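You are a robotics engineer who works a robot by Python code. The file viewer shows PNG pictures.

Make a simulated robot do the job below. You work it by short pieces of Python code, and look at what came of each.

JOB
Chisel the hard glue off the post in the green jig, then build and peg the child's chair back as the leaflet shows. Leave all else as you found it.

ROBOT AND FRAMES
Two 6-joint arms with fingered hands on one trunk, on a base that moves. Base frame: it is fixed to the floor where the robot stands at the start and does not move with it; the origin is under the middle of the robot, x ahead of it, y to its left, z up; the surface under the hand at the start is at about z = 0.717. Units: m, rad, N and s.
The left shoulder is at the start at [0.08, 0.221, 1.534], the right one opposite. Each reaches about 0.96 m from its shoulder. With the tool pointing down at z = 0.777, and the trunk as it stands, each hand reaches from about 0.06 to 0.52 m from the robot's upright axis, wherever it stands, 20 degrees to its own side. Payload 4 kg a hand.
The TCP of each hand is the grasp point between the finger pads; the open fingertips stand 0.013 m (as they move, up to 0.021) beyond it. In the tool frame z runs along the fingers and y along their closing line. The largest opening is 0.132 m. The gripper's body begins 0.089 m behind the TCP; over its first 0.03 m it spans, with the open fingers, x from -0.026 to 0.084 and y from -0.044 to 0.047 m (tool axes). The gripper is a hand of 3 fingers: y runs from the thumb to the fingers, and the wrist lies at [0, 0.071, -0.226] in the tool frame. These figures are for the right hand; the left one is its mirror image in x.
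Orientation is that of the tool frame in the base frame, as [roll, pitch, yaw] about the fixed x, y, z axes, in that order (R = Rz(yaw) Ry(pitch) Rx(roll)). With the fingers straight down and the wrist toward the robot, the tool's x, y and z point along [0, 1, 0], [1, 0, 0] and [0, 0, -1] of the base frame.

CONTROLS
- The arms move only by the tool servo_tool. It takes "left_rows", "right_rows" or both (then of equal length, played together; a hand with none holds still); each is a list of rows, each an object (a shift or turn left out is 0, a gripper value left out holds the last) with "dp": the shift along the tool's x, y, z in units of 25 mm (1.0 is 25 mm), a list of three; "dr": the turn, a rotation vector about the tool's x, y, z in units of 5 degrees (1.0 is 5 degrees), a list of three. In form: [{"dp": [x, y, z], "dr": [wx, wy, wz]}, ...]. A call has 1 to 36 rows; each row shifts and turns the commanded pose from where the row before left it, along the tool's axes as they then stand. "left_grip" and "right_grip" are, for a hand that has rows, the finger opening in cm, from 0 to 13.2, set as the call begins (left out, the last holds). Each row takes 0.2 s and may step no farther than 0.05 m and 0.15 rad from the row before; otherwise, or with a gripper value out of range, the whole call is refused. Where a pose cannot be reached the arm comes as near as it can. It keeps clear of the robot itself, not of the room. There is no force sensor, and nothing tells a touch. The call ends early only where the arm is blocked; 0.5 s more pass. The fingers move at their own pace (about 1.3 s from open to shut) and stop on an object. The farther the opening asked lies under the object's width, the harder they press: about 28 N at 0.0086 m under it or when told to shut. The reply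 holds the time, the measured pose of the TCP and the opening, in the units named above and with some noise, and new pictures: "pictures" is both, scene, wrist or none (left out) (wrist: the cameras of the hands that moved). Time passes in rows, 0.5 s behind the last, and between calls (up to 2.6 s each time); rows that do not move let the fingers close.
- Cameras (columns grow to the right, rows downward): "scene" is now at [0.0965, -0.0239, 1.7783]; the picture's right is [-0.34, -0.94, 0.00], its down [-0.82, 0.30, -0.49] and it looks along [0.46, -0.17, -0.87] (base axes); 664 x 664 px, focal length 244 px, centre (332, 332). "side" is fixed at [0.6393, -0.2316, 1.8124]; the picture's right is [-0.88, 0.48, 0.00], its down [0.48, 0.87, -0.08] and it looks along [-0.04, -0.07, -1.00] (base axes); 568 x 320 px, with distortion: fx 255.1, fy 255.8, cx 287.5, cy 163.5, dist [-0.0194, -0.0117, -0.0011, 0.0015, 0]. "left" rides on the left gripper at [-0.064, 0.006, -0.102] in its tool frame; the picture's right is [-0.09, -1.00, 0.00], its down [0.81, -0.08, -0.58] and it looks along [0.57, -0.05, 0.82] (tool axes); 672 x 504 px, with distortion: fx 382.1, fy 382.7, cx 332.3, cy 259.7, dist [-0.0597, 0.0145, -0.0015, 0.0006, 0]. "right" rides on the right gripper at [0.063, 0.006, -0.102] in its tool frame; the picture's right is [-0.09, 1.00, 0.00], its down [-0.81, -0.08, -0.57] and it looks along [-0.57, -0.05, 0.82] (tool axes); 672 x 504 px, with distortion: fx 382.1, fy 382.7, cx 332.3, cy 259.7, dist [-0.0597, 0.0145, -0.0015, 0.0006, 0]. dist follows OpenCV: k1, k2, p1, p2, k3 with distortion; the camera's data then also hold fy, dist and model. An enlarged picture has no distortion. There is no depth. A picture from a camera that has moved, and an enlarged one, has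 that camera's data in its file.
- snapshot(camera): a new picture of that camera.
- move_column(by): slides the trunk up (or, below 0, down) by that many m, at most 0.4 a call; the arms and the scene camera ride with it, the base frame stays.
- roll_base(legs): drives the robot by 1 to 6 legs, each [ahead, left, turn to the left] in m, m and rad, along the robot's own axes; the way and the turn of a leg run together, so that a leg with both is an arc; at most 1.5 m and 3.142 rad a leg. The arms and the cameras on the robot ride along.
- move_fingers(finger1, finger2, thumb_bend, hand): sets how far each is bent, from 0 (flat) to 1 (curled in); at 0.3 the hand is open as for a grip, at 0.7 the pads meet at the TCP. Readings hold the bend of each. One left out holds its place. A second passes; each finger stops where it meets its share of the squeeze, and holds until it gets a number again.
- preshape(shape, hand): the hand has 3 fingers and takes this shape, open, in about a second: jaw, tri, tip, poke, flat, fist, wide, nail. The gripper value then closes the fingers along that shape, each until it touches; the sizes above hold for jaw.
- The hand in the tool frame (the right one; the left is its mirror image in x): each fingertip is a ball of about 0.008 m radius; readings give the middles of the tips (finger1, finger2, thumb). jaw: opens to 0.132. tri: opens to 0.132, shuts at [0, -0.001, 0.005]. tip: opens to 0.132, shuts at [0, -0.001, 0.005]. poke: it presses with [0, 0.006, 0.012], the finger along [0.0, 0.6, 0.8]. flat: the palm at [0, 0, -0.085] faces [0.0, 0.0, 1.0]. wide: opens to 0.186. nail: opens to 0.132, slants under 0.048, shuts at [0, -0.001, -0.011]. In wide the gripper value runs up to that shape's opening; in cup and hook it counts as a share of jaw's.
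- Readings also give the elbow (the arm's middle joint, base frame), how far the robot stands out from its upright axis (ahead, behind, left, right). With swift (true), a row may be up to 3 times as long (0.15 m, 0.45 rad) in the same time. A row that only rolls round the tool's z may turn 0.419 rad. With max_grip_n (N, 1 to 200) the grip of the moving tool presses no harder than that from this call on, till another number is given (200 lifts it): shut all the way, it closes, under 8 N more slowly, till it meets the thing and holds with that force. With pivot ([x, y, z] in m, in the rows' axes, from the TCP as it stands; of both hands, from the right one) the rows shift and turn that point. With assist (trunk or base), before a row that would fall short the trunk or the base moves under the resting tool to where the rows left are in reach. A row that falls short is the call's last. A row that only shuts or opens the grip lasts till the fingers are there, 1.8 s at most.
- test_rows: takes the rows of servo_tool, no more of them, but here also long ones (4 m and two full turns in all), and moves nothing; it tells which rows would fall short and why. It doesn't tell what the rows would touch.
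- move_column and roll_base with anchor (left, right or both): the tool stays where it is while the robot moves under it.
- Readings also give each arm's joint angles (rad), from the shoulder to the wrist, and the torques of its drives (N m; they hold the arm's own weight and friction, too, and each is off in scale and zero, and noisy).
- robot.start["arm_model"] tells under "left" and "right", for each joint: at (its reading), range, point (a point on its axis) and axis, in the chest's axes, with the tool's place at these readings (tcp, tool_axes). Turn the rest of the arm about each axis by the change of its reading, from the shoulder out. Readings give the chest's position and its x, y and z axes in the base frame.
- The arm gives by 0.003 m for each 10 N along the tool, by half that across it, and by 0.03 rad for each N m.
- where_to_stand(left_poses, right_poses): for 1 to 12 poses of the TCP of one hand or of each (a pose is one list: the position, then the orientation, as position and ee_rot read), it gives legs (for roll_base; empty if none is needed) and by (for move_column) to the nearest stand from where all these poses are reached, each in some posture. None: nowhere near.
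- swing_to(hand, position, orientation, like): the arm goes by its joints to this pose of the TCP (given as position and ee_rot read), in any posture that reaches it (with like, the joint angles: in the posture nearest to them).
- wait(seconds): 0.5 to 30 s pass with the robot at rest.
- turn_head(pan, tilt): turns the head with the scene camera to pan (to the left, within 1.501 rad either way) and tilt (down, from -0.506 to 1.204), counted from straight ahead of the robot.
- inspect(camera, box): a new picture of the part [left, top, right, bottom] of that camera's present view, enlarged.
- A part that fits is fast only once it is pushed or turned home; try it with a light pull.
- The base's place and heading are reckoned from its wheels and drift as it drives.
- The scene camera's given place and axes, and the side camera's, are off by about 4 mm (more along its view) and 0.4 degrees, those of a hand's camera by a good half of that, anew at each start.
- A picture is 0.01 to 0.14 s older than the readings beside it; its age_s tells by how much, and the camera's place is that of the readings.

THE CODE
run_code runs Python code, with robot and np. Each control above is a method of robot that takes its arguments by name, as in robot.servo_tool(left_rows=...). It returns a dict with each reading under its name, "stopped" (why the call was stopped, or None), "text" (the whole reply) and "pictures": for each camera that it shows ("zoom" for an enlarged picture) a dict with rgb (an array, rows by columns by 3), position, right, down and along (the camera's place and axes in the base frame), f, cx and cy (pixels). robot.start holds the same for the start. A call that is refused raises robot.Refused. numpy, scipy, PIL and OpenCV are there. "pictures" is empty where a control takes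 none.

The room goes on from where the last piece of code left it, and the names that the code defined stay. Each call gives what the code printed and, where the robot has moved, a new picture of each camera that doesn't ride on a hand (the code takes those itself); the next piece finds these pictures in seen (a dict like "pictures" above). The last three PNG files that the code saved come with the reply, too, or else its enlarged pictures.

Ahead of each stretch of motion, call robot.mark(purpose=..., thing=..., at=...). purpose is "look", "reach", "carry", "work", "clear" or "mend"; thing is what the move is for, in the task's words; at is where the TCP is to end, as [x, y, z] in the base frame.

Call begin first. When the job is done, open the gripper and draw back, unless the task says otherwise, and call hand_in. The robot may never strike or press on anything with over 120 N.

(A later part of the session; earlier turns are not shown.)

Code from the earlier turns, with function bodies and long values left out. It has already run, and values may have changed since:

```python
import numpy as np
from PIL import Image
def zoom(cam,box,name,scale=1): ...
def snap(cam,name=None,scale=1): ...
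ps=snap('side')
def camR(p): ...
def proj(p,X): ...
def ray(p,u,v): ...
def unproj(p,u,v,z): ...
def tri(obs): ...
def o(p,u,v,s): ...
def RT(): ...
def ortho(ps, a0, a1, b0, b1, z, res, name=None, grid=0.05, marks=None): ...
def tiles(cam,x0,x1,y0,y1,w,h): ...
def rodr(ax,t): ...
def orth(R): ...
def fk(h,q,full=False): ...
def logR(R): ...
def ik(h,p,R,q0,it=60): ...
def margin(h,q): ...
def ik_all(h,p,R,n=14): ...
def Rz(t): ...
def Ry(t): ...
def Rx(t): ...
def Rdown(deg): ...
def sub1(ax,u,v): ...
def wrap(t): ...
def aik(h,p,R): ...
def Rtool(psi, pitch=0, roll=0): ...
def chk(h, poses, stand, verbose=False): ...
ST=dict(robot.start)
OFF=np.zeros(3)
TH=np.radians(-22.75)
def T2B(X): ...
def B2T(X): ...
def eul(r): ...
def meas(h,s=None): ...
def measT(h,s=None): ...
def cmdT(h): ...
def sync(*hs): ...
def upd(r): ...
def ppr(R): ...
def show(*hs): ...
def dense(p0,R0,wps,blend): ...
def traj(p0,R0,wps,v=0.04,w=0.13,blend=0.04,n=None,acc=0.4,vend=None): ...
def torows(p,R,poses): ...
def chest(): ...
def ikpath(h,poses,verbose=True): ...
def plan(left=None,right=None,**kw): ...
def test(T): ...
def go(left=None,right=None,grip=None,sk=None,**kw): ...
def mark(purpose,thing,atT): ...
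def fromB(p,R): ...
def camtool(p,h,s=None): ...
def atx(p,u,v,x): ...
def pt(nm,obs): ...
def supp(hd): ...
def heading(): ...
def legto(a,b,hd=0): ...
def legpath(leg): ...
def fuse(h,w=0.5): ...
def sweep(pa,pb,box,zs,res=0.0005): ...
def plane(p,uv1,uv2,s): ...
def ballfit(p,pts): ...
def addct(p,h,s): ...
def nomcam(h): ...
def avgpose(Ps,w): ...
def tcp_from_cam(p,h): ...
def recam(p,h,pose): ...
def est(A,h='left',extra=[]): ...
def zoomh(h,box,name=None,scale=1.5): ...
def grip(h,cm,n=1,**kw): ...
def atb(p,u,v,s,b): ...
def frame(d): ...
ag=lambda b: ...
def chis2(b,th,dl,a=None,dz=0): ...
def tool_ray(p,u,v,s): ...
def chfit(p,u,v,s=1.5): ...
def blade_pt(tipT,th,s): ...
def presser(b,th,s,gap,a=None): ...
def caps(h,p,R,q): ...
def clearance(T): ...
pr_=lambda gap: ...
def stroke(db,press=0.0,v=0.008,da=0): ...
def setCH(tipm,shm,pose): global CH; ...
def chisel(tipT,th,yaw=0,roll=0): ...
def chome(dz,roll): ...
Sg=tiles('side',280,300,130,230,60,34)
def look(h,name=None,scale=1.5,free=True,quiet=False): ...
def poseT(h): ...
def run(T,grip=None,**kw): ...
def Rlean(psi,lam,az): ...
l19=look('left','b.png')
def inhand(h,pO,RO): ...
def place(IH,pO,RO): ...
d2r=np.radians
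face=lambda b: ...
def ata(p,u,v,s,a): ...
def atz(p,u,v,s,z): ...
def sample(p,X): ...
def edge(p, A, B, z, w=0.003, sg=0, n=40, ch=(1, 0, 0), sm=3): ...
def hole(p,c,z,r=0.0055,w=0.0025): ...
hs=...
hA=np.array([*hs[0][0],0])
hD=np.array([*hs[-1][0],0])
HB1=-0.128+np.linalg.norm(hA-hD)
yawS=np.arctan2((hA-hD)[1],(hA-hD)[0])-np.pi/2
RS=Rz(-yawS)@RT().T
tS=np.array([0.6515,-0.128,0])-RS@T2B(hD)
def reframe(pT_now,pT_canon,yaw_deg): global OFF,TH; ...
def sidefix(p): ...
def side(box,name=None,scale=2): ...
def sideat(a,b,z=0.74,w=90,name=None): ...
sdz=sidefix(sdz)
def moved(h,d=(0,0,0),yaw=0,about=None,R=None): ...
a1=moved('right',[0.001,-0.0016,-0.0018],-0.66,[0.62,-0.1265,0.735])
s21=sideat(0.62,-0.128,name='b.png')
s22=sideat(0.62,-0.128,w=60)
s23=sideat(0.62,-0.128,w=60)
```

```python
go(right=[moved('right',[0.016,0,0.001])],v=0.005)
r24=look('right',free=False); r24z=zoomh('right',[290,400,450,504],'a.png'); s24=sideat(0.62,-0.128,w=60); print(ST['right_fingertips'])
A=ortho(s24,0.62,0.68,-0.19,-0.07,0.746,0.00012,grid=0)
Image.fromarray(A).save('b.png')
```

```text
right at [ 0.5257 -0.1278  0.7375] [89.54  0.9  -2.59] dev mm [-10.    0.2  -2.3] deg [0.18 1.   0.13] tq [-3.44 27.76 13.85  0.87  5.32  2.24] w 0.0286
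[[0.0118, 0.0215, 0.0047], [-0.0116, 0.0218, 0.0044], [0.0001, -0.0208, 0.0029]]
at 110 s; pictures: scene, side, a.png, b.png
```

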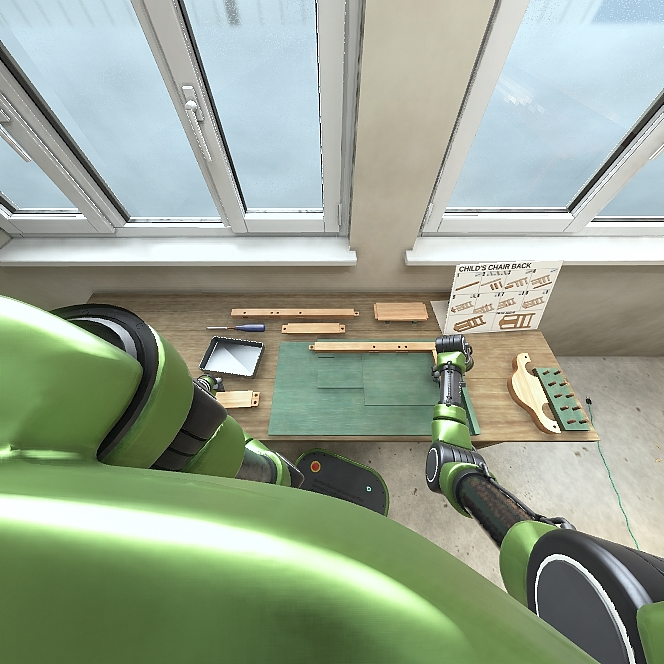

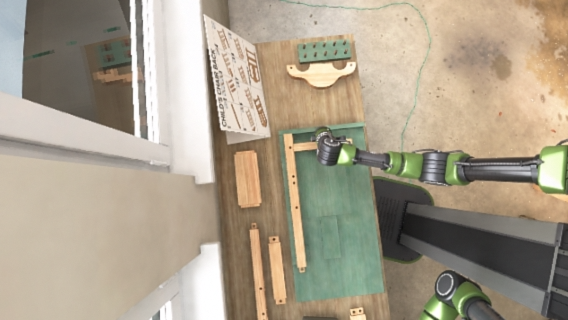

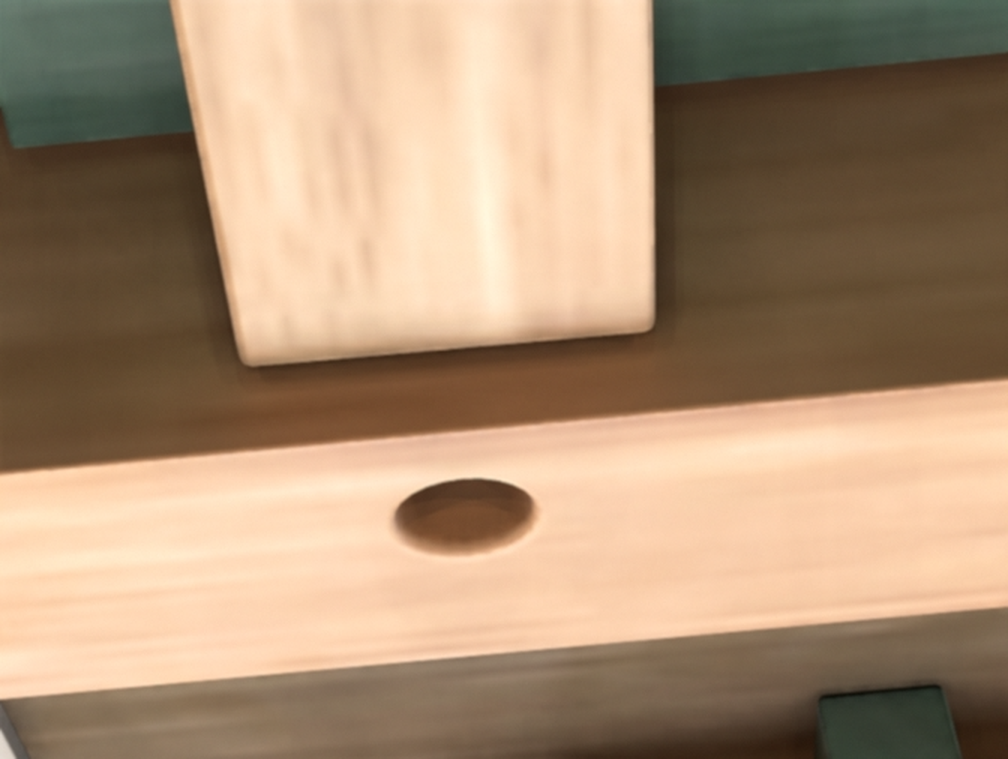

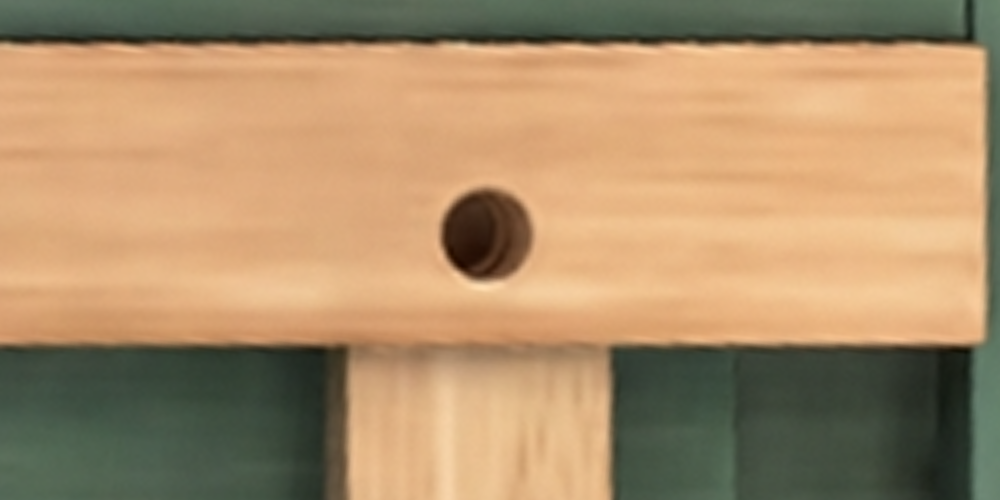

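```python
go(right=[moved('right',[-0.0158,0,-0.001])],v=0.006)
r25=look('right',free=False); s25=sideat(0.62,-0.128,w=60)
Image.fromarray(ortho(s25,0.62,0.68,-0.19,-0.07,0.746,0.00012,grid=0)).save('b.png')
```

```text
right at [ 0.5205 -0.1285  0.7405] [89.56  0.09 -2.43] dev mm [ 0.6 -0.5  1.7] deg [0.01 0.19 0.15] tq [ 0.68 13.56  8.84 -0.48  0.27 -0.01] w 0.0283
at 112 s; pictures: scene, side, b.png
```

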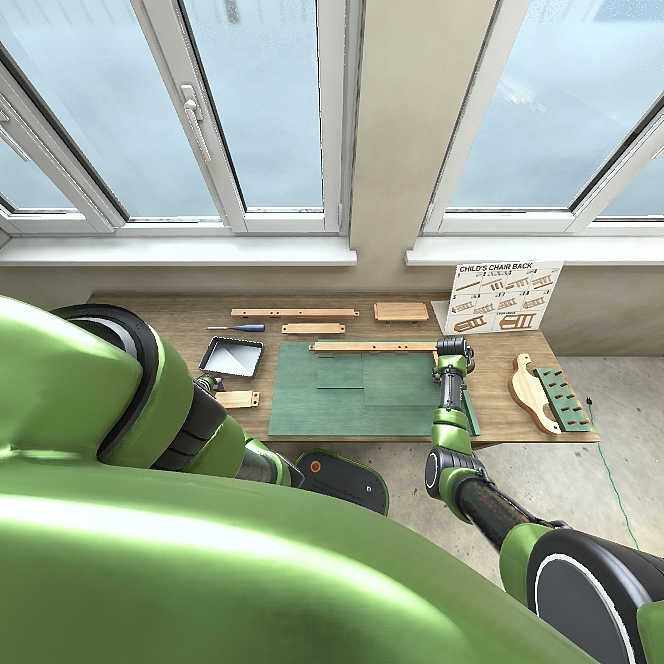

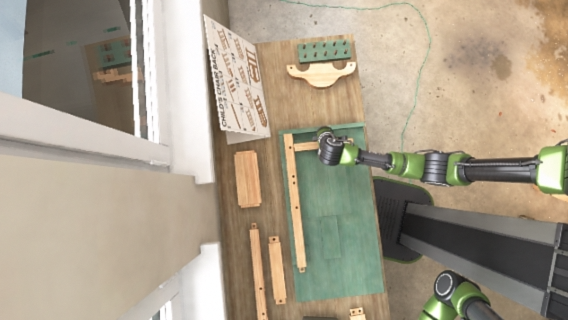

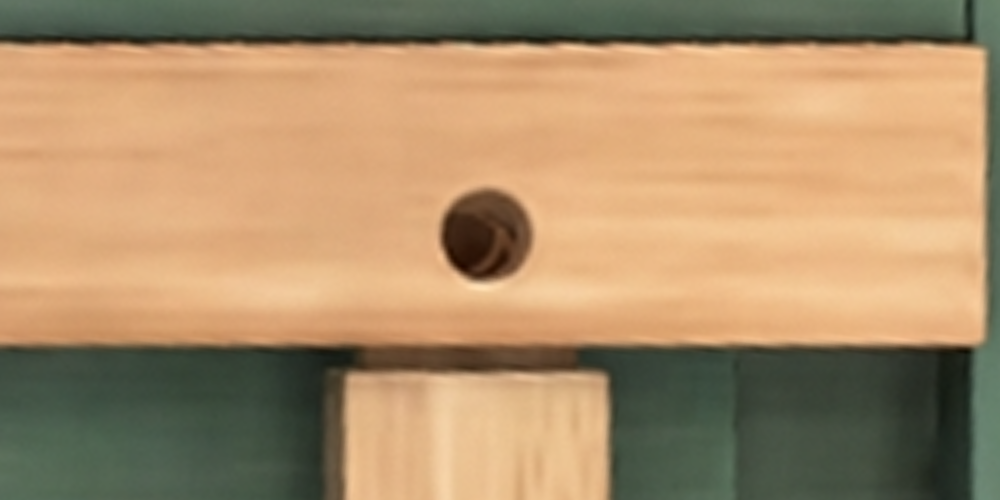

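```python
go(right=[moved('right',[0.0058,0,0])],v=0.004)
mark('clear','narrow rail',[0.48,-0.25,0.84])
grip('right',4.2)
l20=look('left',free=False); l20z=zoomh('left',[230,405,390,475],'a.png')
s26=sideat(0.62,-0.128,w=60); Image.fromarray(ortho(s26,0.62,0.68,-0.19,-0.07,0.746,0.00012,grid=0)).save('b.png')
print(poseT('left')[0],[atz(l19,u,v,1.5,0.726) for u,v in ((375,660),(560,670),(340,2),(757,2))])
print([atz(l20,u,v,1.5,0.726) for u,v in ((370,656),(557,671),(331,2),(747,2))])
```

```text
left at [0.4437 0.702  0.7204] [-177.24   -0.11   -0.31] dev mm [-0.6 -0.8  0.6] deg [0.03 0.02 0.02] tq [-0.04  2.95 10.91  0.42  0.19  0.16] w 0.0544
[0.4437 0.702  0.7204] [array([0.4205, 0.5904, 0.726 ]), array([0.478 , 0.5936, 0.726 ]), array([0.4127, 0.7586, 0.726 ]), array([0.4702, 0.767 , 0.726 ])]
[array([0.4191, 0.5889, 0.726 ]), array([0.4783, 0.5894, 0.726 ]), array([0.4114, 0.7575, 0.726 ]), array([0.4698, 0.766 , 0.726 ])]
at 114 s; pictures: scene, side, a.png, b.png
```

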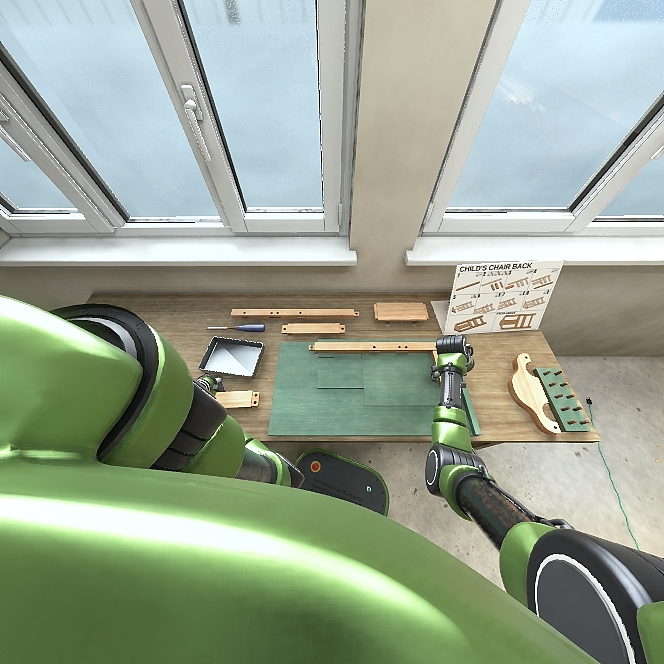

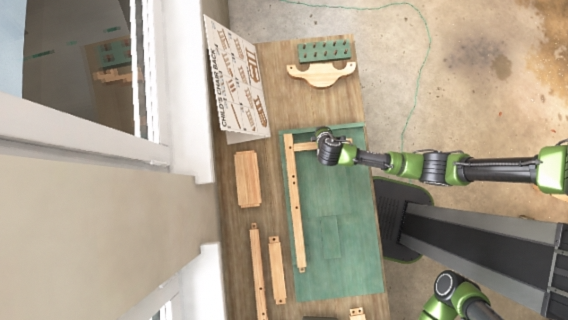

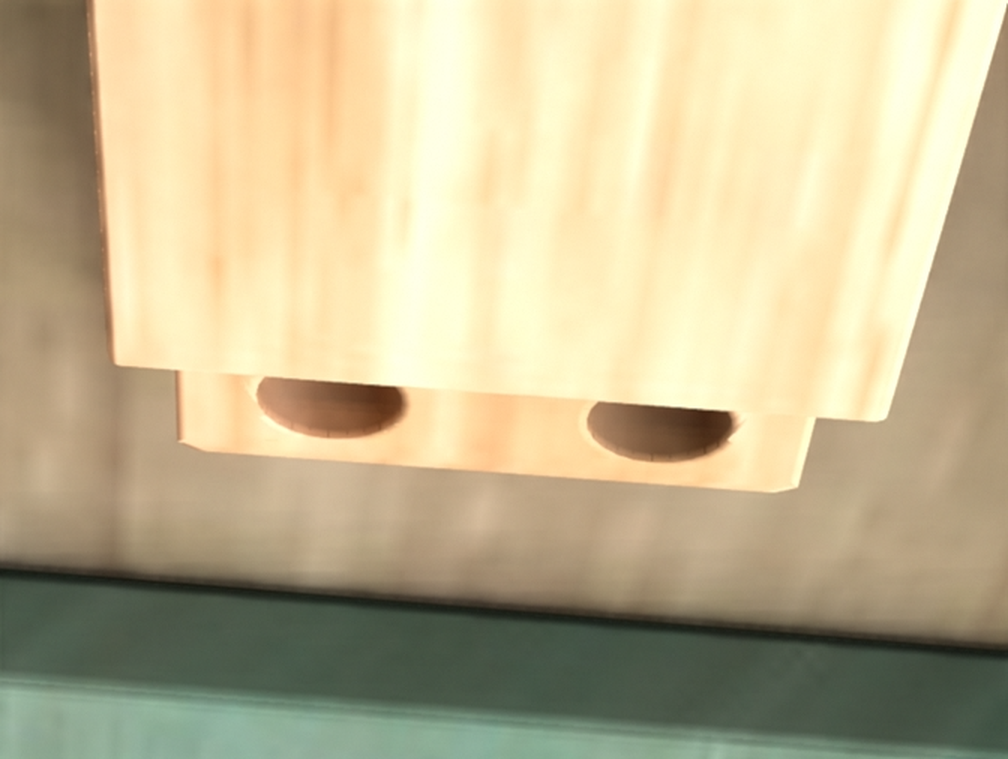

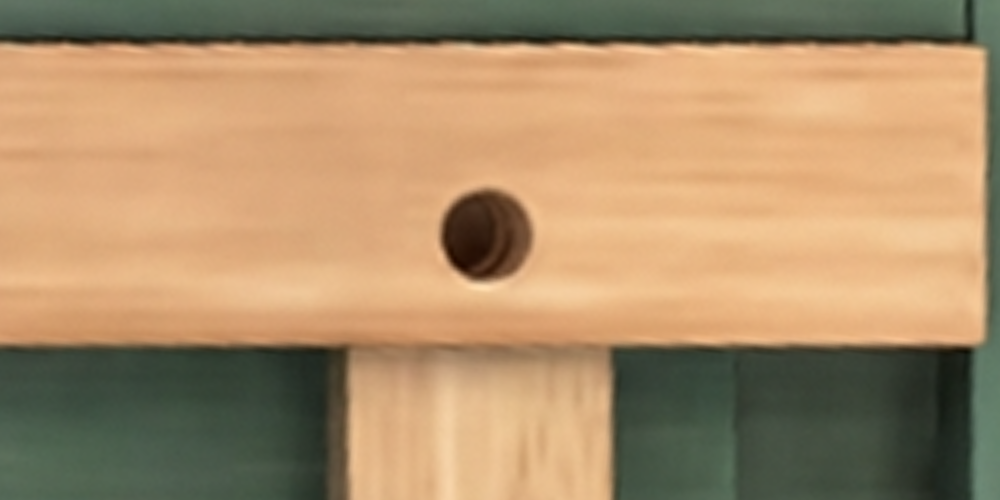

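```python
IB=inhand('left',[0.438,0.8188,0.7268],Rz(d2r(92.7))@Rx(d2r(-1.55)))
HB={'A':0.1223,'B':0.0073,'C':-0.128,'h1':0.1223,'h2':0.0208,'h3':-0.0063,'h4':-0.128}
preB=place(IB,[0.6384-0.035,HB['B'],0.7268+0.018+0.003],np.eye(3)); print(preB[0],ppr(preB[1]))
look('right'); pr2,Rr=cmdT('right'); pl_,Rl=cmdT('left')
WL=[(pl_+[0,-0.005,0.065],Rl),([0.475,0.38,0.80],Rtool(138)),(preB[0]+[-0.003,0.01,0.04],preB[1]),preB]
WR=[(pr2+[0,0,0.07],Rr),([0.48,-0.27,0.85],Rtool(95))]
TL=plan(left=WL,blend=0.04,acc=0.3,vend=0.2)['left']; TR=plan(right=WR,v=0.025,blend=0.04)['right']; TR+=[TR[-1]]*(len(TL)-len(TR))
T={'left':TL,'right':TR}; ikpath('left',TL); print(clearance(T).min())
mark('carry','wide rail',preB[0])
run(T)
l27=look('left','a.png'); s27=sideat(0.58,0.007,w=90,name='b.png'); r27=look('right','c.png')
```

```text
[0.4864 0.0073 0.7414] [90.0589 -0.1159 -1.863 ]
  right at [ 0.5267 -0.1288  0.7394] [89.68 -0.06 -2.47] dev mm [ 1.  -0.8  0.6] deg [0.05 0.04 0.27] tq [ 0.62 13.05  8.01 -0.4   0.25  0.06] w 0.0417
   left 23 rows; margins [0.56 0.61 0.33 2.29 0.71 0.26] elbow min 1.26 jump 0.18 end [-0.65  0.3   1.26  0.4  -1.01  2.45]
0.134
Traceback (most recent call last):
  File "code84", line 11, in <module>
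    run(T)
    ~~~^^^
  File "code71", line 9, in run
    if not tx.startswith('every row is in reach'): raise Exception('not run: '+tx[:500])
                                                   ^^^^^^^^^^^^^^^^^^^^^^^^^^^^^^^^^^^^^
Exception: not run: left hand would fall short: row 6, 7, 8, 9, 10, 11, 12, 13, 14, 15, 16, 17, 18, 19, 20 (row 6: the arm would meet the robot's body; short by 0.029 m and 0.07 rad; another posture of the arm reaches the last pose; with assist the robot looks for a place from which the rows are in reach)
left fingertips at the last pose, as now bent (base frame): [[0.476, -0.153, 0.739], [0.454, -0.143, 0.738], [0.437, -0.213, 0.738]]
right fingertips at the last pose, as now bent (base frame): [[0.335, -0.401, 0.
at 114 s; pictures: scene, side
```

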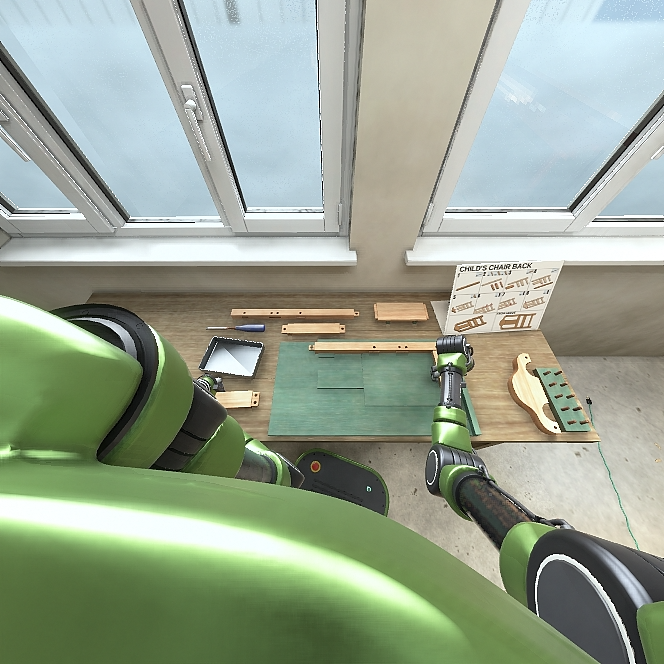

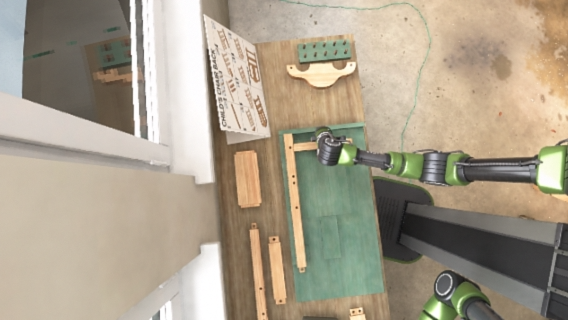

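```python
WL=[(pl_+[0,0,0.06],Rl),([0.53,0.63,0.80],Rtool(150)),([0.57,0.40,0.80],Rtool(115)),(preB[0]+[0.0,0.015,0.04],preB[1]),preB]
TL=plan(left=WL,blend=0.05,acc=0.3,vend=0.2)['left']; TR=plan(right=WR,v=0.025,blend=0.04)['right']; TR+=[TR[-1]]*(len(TL)-len(TR))
T={'left':TL,'right':TR}; ikpath('left',TL); print(clearance(T).min())
print([np.round(B2T(p+R@(IB[0]+IB[1]@[0.025,0,-0.02])),3).tolist() for p,R in TL[-9:]])
mark('carry','wide rail',preB[0])
run(T)
l27=look('left','a.png'); s27=sideat(0.58,0.007,w=90,name='b.png'); r27=look('right','c.png')
```

```text
left 26 rows; margins [0.56 0.84 0.53 2.23 0.51 0.51] elbow min 1.26 jump 0.12 end [-0.65  0.3   1.26  0.4  -1.01  2.45]
0.138
[[0.667, 0.239, 0.777], [0.659, 0.196, 0.775], [0.652, 0.153, 0.773], [0.644, 0.109, 0.772], [0.637, 0.066, 0.77], [0.63, 0.032, 0.766], [0.628, 0.015, 0.749], [0.628, 0.01, 0.735], [0.628, 0.007, 0.728]]
  left at [0.4846 0.0065 0.7428] [89.86 -0.24 -2.05] dev mm [-1.9 -0.7  1.4] deg [ 0.19 -0.13 -0.2 ] tq [-0.51 11.68 10.92  0.17  0.28  0.13] w 0.0544
  right at [ 0.4801 -0.2697  0.8502] [94.76  0.13 -0.3 ] dev mm [0.1 0.3 0.2] deg [ 0.29  0.16 -0.24] tq [ 0.32 14.47  7.98 -0.42  0.41  0.04] w 0.0413
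at 120 s; pictures: scene, side, a.png, b.png, c.png
```

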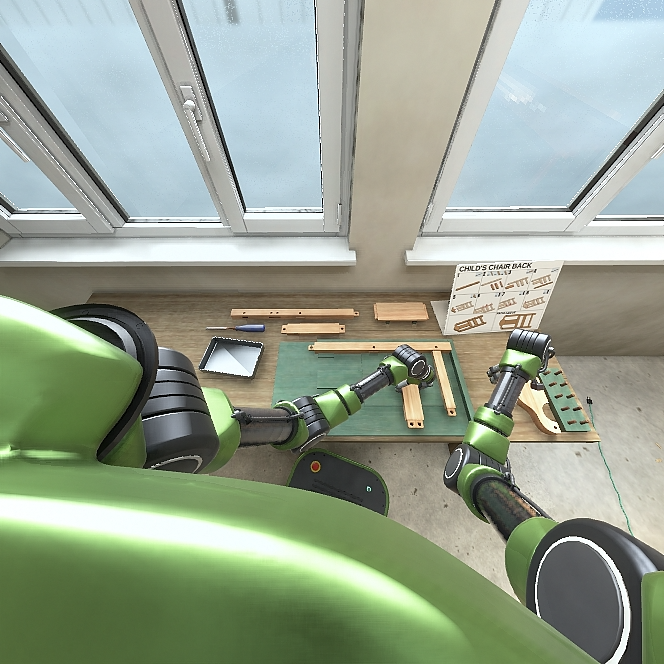

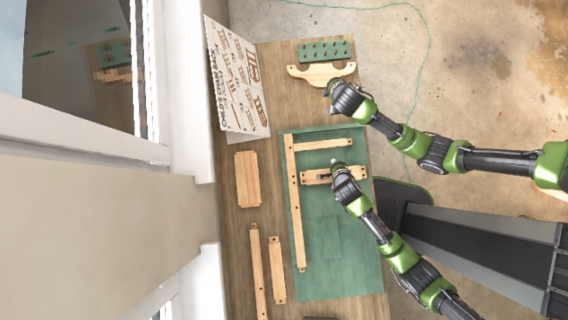

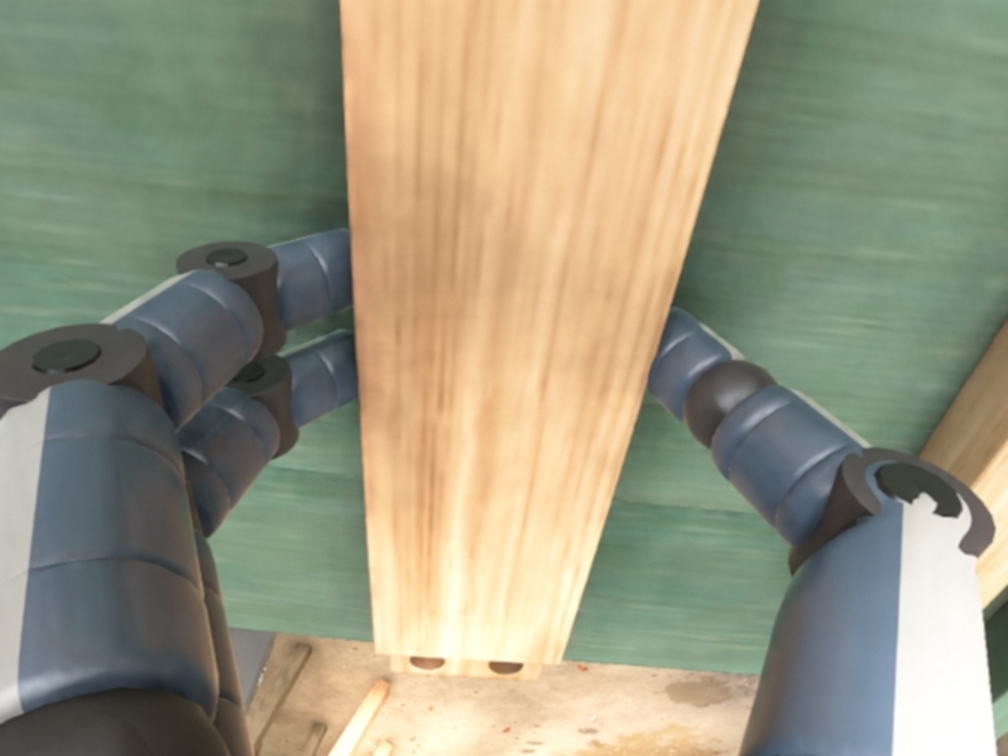

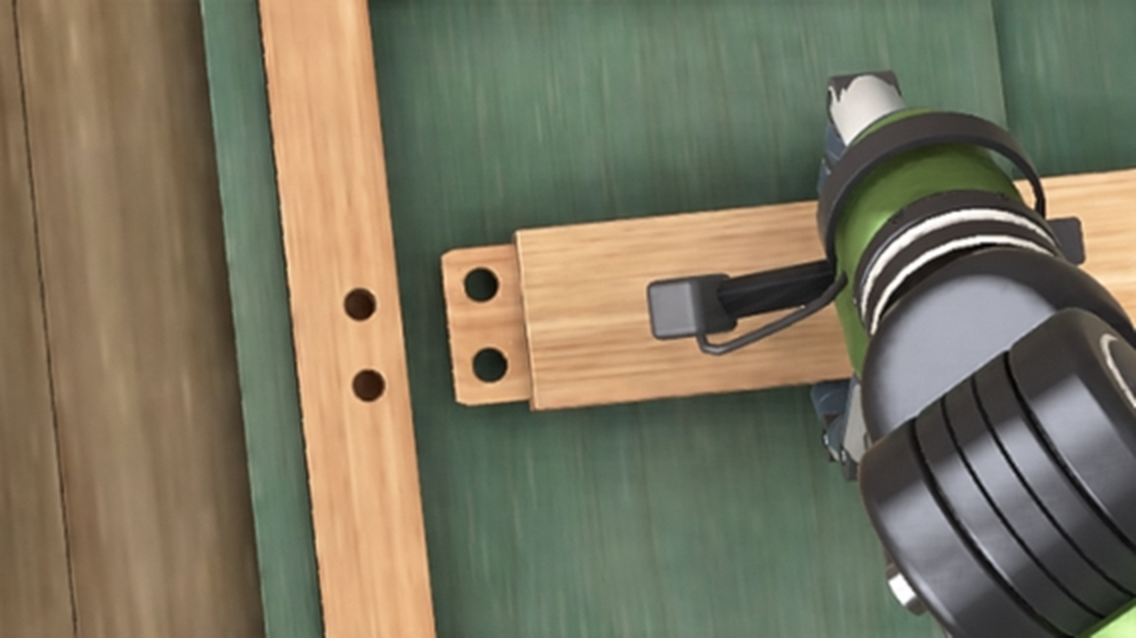

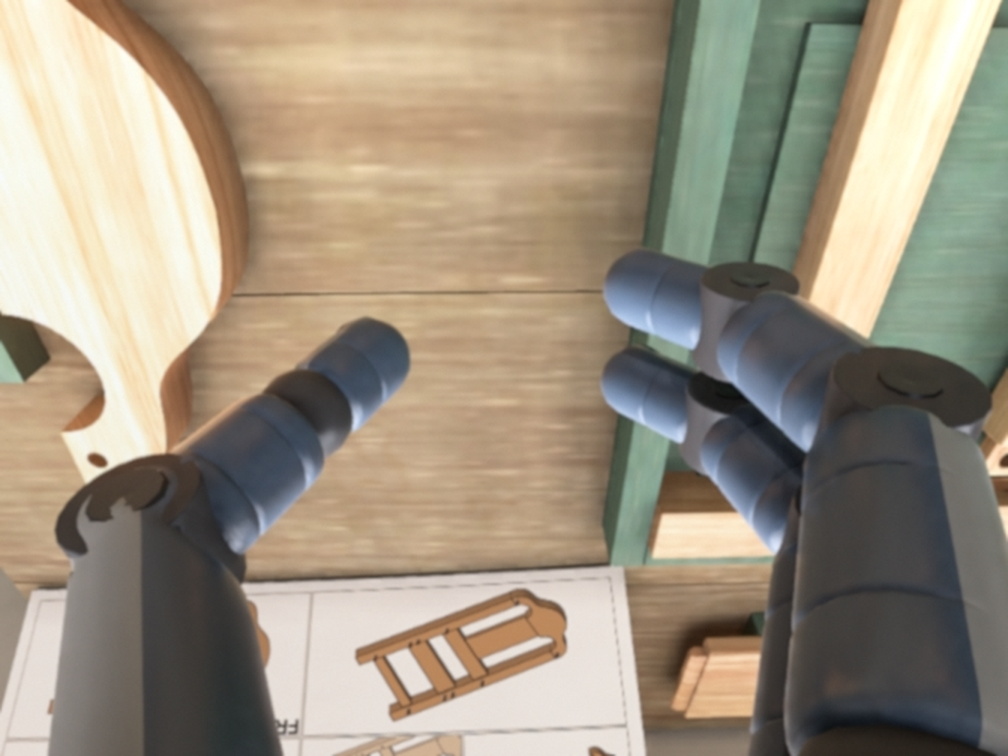

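```python
s27b=sideat(0.40,0.007,w=70)
hp_=[hole(s27,(0.6515,b),0.7485) for b in (HB['h2'],HB['h3'])]; print(hp_)
ht=[hole(s27,(0.611,b),0.741,r=0.0059) for b in (HB['h2']-0.001,HB['h3']-0.001)]; print(ht)
hr=[hole(s27b,(0.358,b),0.739,r=0.0059,w=0.004) for b in (HB['h2']-0.001,HB['h3']-0.001)]; print(hr)
print(edge(s27,(0.51,-0.024),(0.595,-0.024),0.747,sg=1),edge(s27,(0.51,0.036),(0.595,0.036),0.747,sg=-1),edge(s27,(0.599,-0.02),(0.599,0.03),0.747,sg=1))
print(edge(s27b,(0.372,-0.024),(0.42,-0.024),0.745,sg=1))
ortho([s27b,s27],0.33,0.69,-0.06,0.07,0.745,0.0004,'b.png',grid=0.02);
```

```text
[(array([0.6519, 0.0205]), 0.00536, 48), (array([ 0.6519, -0.0066]), 0.00536, 48)]
[(array([0.6107, 0.0179]), 0.00584, 45), (array([ 0.6106, -0.0091]), 0.00579, 48)]
[(array([0.3569, 0.0195]), 0.00592, 48), (array([ 0.3571, -0.0076]), 0.00594, 47)]
(array([ 0.51  , -0.0251]), array([ 0.595 , -0.0256]), -0.35, 40) (array([0.51 , 0.035]), array([0.595 , 0.0345]), -0.33, 38) (array([ 0.5974, -0.02  ]), array([0.5974, 0.03  ]), 89.99, 38)
(array([ 0.372 , -0.0243]), array([ 0.42  , -0.0245]), -0.2, 40)
at 120 s; pictures: b.png
```

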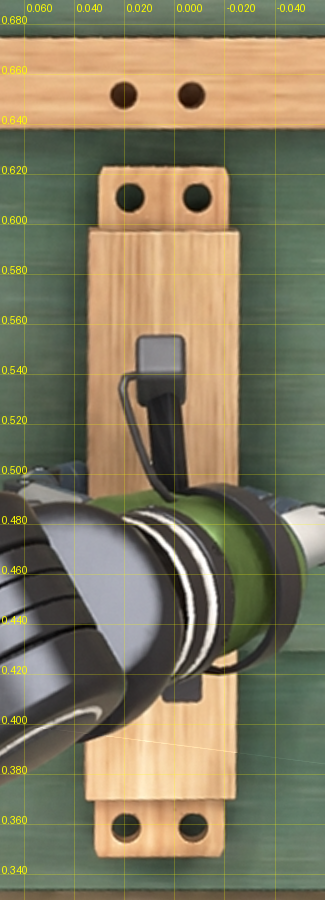

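```python
a1=moved('left',[0.009,0.0026,-0.0042],about=[0.6107,0.0044,0.738],R=Rz(d2r(0.35))@Rx(d2r(-1.7))); print(ppr(a1[1]),a1[0])
mark('work','wide rail',a1[0]+[0.032,0,0])
go(left=[a1,(a1[0]+[0.013,0,0],a1[1])],v=0.005,blend=0.003)
l28=look('left',free=False); s28=sideat(0.60,0.007,w=60)
ortho(s28,0.56,0.69,-0.05,0.06,0.745,0.00016,'b.png',grid=0.02)
print(edge(s28,(0.55,-0.023),(0.61,-0.023),0.743,sg=1),edge(s28,(0.55,0.037),(0.61,0.037),0.743,sg=-1),edge(s28,(0.619,-0.02),(0.619,0.03),0.743,sg=1,w=0.005))
```

```text
[90.2494 -0.2263 -0.3174] [0.4939 0.0086 0.7383]
  left at [0.5053 0.0084 0.7379] [90.2  -0.05 -0.26] dev mm [-1.6 -0.2 -0.4] deg [-0.05  0.17 -0.05] tq [ 0.49 11.88 10.24  0.1   0.37  0.  ] w 0.0544
(array([ 0.55  , -0.0224]), array([ 0.61  , -0.0224]), 0.08, 40) (array([0.55  , 0.0375]), array([0.61  , 0.0376]), 0.06, 40) (array([ 0.6193, -0.02  ]), array([0.6192, 0.03  ]), 90.12, 40)
at 122 s; pictures: scene, side, b.png
```

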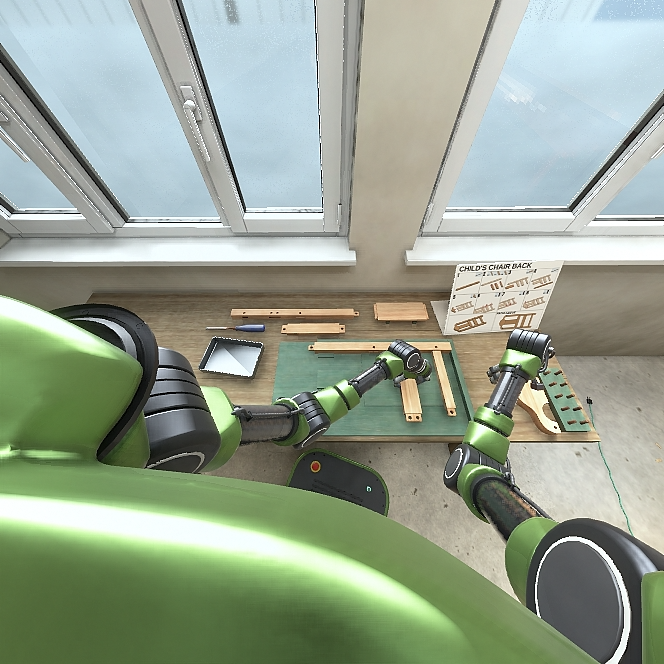

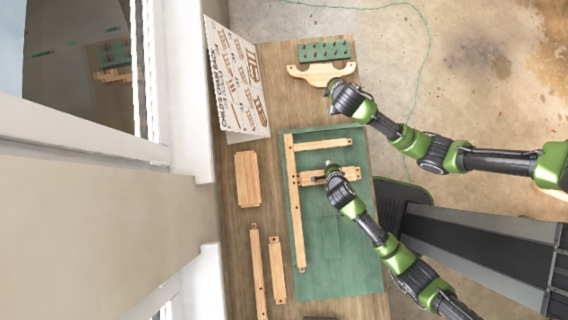

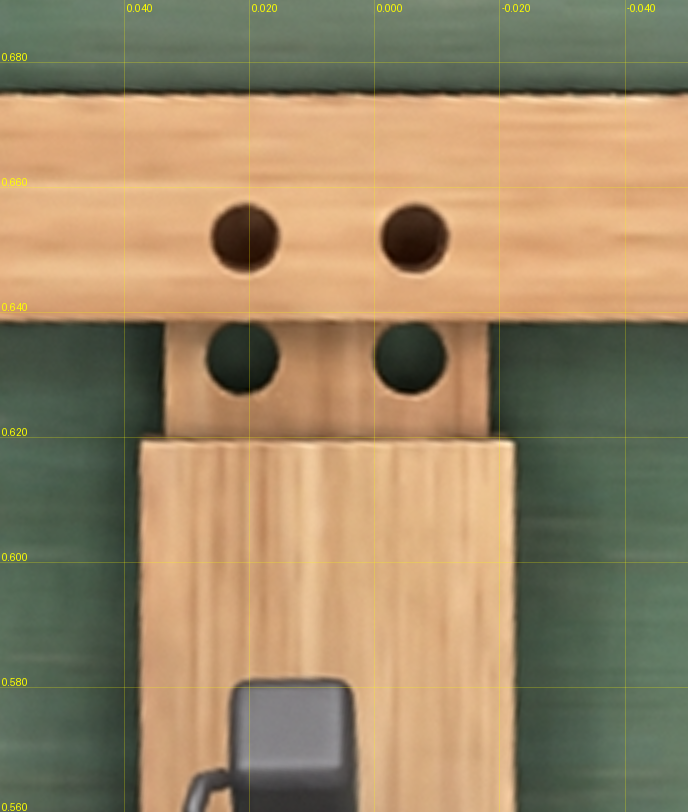

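```python
go(left=[moved('left',[0.0228,-0.0005,0])],v=0.006,vend=0.25)
l29=look('left',free=False)
mark('clear','wide rail',[0.6,0.1,0.82])
grip('left',7.2)
l29=look('left'); s29=sideat(0.60,0.007,w=60); s29b=sideat(0.40,-0.06,w=90)
ortho([s29b,s29],0.36,0.69,-0.17,0.07,0.745,0.0003,'b.png',grid=0.02)
print([hole(s29b,(0.398,b),0.737,r=0.0059,w=0.004) for b in (HB['h2'],HB['h3'],HB['h4'])])
```

```text
left at [0.5255 0.0077 0.7379] [90.18  0.11 -0.21] dev mm [-4.2 -0.5 -0.4] deg [-0.11  0.34 -0.07] tq [ 5.9  14.55 11.59 -0.9   1.07 -1.08] w 0.0544
  left at [0.5295 0.0069 0.7379] [90.21 -0.15 -0.25] dev mm [-0.1 -1.3 -0.4] deg [-0.07  0.07 -0.04] tq [-0.22 11.72 10.07  0.22  0.24  0.08] w 0.0707
[(array([0.3984, 0.0203]), 0.00587, 46), (array([ 0.3983, -0.0068]), 0.00586, 44), (array([ 0.3983, -0.129 ]), 0.00586, 46)]
at 125 s; pictures: scene, side, b.png
```

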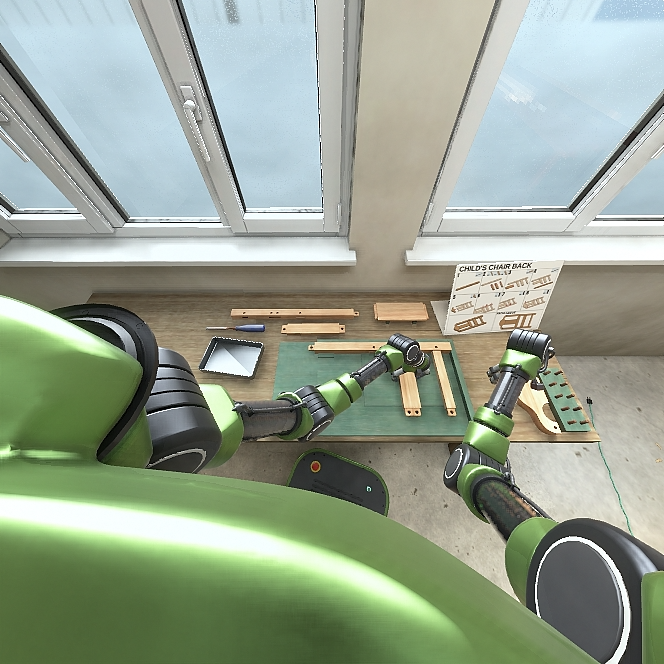

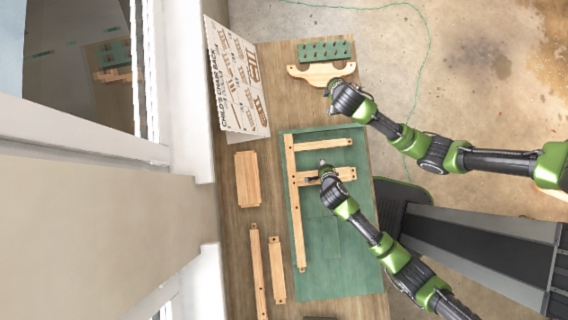

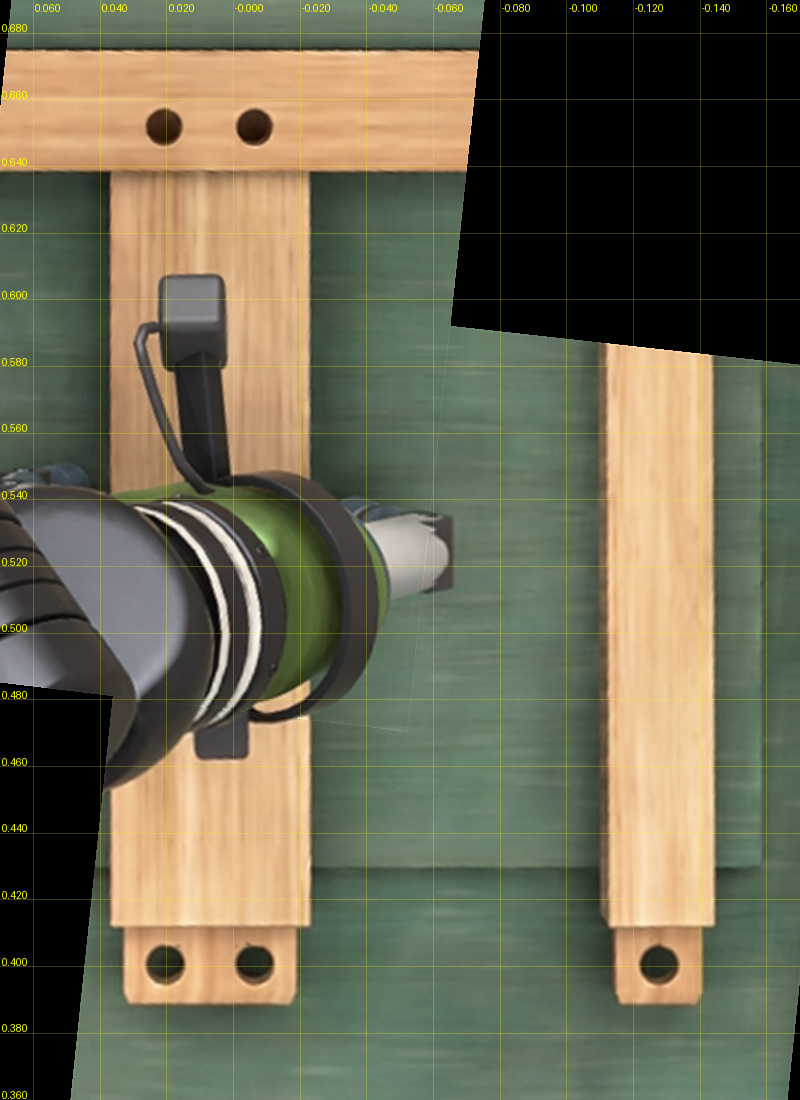

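```python
sA=sideat(0.76,0.37,z=0.726,w=110)
hA_=[hole(sA,(0.761,b),0.7195,r=0.0059,w=0.004) for b in (0.2465,0.499)]; print(hA_)
print(edge(sA,(0.737,0.28),(0.737,0.47),0.726,sg=-1,w=0.005),edge(sA,(0.786,0.28),(0.786,0.47),0.726,sg=1,w=0.005),edge(sA,(0.822,0.25),(0.822,0.5),0.738,sg=-1,w=0.004))
ortho(sA,0.68,0.88,0.17,0.55,0.726,0.0004,'b.png',grid=0.02)
def qof(h,pT,RTt,near=None):
    pc,Rc=chest(); s=aik(h,Rc.T@(T2B(pT)-pc),Rc.T@RT()@RTt); return min(s,key=lambda q:q[4])
def jpath(h,q0,q1,n=25):
    pc,Rc=chest(); out=[]
    for t in np.linspace(0,1,n):
        p,R=fk(h,q0+(q1-q0)*t); out.append((pc+Rc@p,Rc@R))
    return out
pl_,Rl=cmdT('left')
q0=qof('left',pl_+[0.01,0.03,0.085],Rl); q1=qof('left',[0.761,0.373,0.80],Rtool(180)); print(q0,q1)
for p,R in jpath('left',q0,q1,13): print(np.round(B2T(p),3),np.round(min(B2T(p+R@[x,y,0.01])[2] for x in(-.02,.02) for y in(-.05,.05)),3))
```

```text
[(array([0.7607, 0.2465]), 0.00584, 40), (array([0.7588, 0.4987]), 0.00485, 31)]
(array([0.7356, 0.28  ]), array([0.7342, 0.47  ]), 90.45, 38) (array([0.7852, 0.28  ]), array([0.784, 0.47 ]), 90.38, 39) (array([0.8203, 0.25  ]), array([0.8207, 0.5   ]), 89.91, 36)
[-0.5192  0.2994  1.4959  0.4451 -1.2583  2.4203] [ 0.124   0.2692  1.47   -0.1645 -1.0593 -2.8873]
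[0.54  0.037 0.823] 0.813
[0.612 0.057 0.827] 0.807
[0.676 0.071 0.844] 0.812
[0.726 0.079 0.867] 0.824
[0.76  0.083 0.891] 0.84
[0.778 0.084 0.908] 0.854
[0.782 0.089 0.913] 0.862
[0.777 0.101 0.905] 0.85
[0.767 0.126 0.884] 0.832
[0.758 0.167 0.856] 0.813
[0.753 0.224 0.829] 0.797
[0.754 0.294 0.808] 0.788
[0.761 0.373 0.8  ] 0.79
at 125 s; pictures: b.png
```

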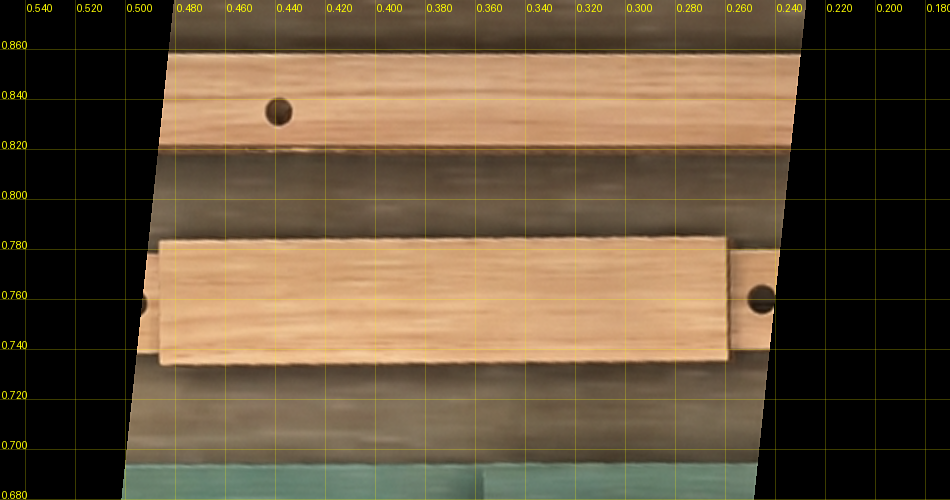

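```python
import inspect as _i
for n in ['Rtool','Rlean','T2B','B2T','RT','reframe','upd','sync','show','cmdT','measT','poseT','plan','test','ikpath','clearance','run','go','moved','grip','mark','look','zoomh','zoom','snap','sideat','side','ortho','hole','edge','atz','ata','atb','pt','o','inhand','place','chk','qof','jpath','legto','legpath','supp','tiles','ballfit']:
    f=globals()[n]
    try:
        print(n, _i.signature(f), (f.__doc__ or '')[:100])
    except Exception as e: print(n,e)
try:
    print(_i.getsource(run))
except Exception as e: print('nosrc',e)
print(ST.keys())
show()
```

```text
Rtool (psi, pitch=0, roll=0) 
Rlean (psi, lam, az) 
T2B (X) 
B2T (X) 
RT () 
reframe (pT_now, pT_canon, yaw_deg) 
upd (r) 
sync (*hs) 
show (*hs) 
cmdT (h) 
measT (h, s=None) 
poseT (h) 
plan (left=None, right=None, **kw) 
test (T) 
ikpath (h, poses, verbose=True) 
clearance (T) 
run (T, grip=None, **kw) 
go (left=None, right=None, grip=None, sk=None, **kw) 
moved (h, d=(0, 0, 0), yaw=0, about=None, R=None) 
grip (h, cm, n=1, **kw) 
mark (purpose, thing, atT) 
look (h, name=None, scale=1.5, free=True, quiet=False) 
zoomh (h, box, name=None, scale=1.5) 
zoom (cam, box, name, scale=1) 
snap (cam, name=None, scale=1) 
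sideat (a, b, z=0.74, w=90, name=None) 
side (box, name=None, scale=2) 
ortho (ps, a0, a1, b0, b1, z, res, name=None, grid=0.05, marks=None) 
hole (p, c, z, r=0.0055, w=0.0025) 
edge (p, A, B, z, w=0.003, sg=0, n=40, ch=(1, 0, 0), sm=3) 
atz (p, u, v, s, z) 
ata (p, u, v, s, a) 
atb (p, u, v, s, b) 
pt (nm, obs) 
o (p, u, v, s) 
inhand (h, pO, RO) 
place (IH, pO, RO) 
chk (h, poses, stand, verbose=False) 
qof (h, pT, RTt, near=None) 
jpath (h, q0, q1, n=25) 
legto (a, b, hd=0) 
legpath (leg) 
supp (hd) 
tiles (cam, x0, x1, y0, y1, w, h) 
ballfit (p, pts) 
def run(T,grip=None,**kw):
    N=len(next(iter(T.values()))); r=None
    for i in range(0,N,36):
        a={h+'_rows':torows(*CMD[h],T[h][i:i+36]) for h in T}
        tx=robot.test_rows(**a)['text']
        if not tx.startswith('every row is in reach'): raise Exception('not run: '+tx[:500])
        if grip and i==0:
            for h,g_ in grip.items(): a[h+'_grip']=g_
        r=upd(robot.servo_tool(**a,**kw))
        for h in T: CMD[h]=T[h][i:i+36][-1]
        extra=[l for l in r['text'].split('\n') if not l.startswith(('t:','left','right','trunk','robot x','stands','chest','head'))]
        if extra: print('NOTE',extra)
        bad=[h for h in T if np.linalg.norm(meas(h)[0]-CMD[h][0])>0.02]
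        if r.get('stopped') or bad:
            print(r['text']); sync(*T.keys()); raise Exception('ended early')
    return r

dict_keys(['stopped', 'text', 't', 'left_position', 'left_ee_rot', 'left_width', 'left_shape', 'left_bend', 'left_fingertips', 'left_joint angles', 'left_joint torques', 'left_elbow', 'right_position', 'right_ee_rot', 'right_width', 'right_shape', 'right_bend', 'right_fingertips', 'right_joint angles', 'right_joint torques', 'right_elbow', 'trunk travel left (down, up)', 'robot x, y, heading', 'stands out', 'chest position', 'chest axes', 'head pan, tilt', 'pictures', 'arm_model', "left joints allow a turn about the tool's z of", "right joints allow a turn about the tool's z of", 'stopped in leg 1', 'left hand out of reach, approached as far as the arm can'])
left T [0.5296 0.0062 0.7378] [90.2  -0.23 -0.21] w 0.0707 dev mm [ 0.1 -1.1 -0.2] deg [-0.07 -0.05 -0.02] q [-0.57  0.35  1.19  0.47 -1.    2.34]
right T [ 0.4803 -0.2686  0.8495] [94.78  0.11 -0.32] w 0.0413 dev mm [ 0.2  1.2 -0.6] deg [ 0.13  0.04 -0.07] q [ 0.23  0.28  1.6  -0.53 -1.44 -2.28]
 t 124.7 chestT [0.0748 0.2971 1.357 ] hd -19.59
at 125 s; pictures: none, as the robot has not moved
```

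```python
p=snap('scene','sc.png',1.5); q=snap('side','sd.png',2)
p1=side([100,40,420,220]); 
ortho([sidefix(q)],0.25,0.98,-0.65,0.85,0.73,0.001,'or.png')
```

```text
at 125 s; pictures: sc.png, sd.png, or.png
```

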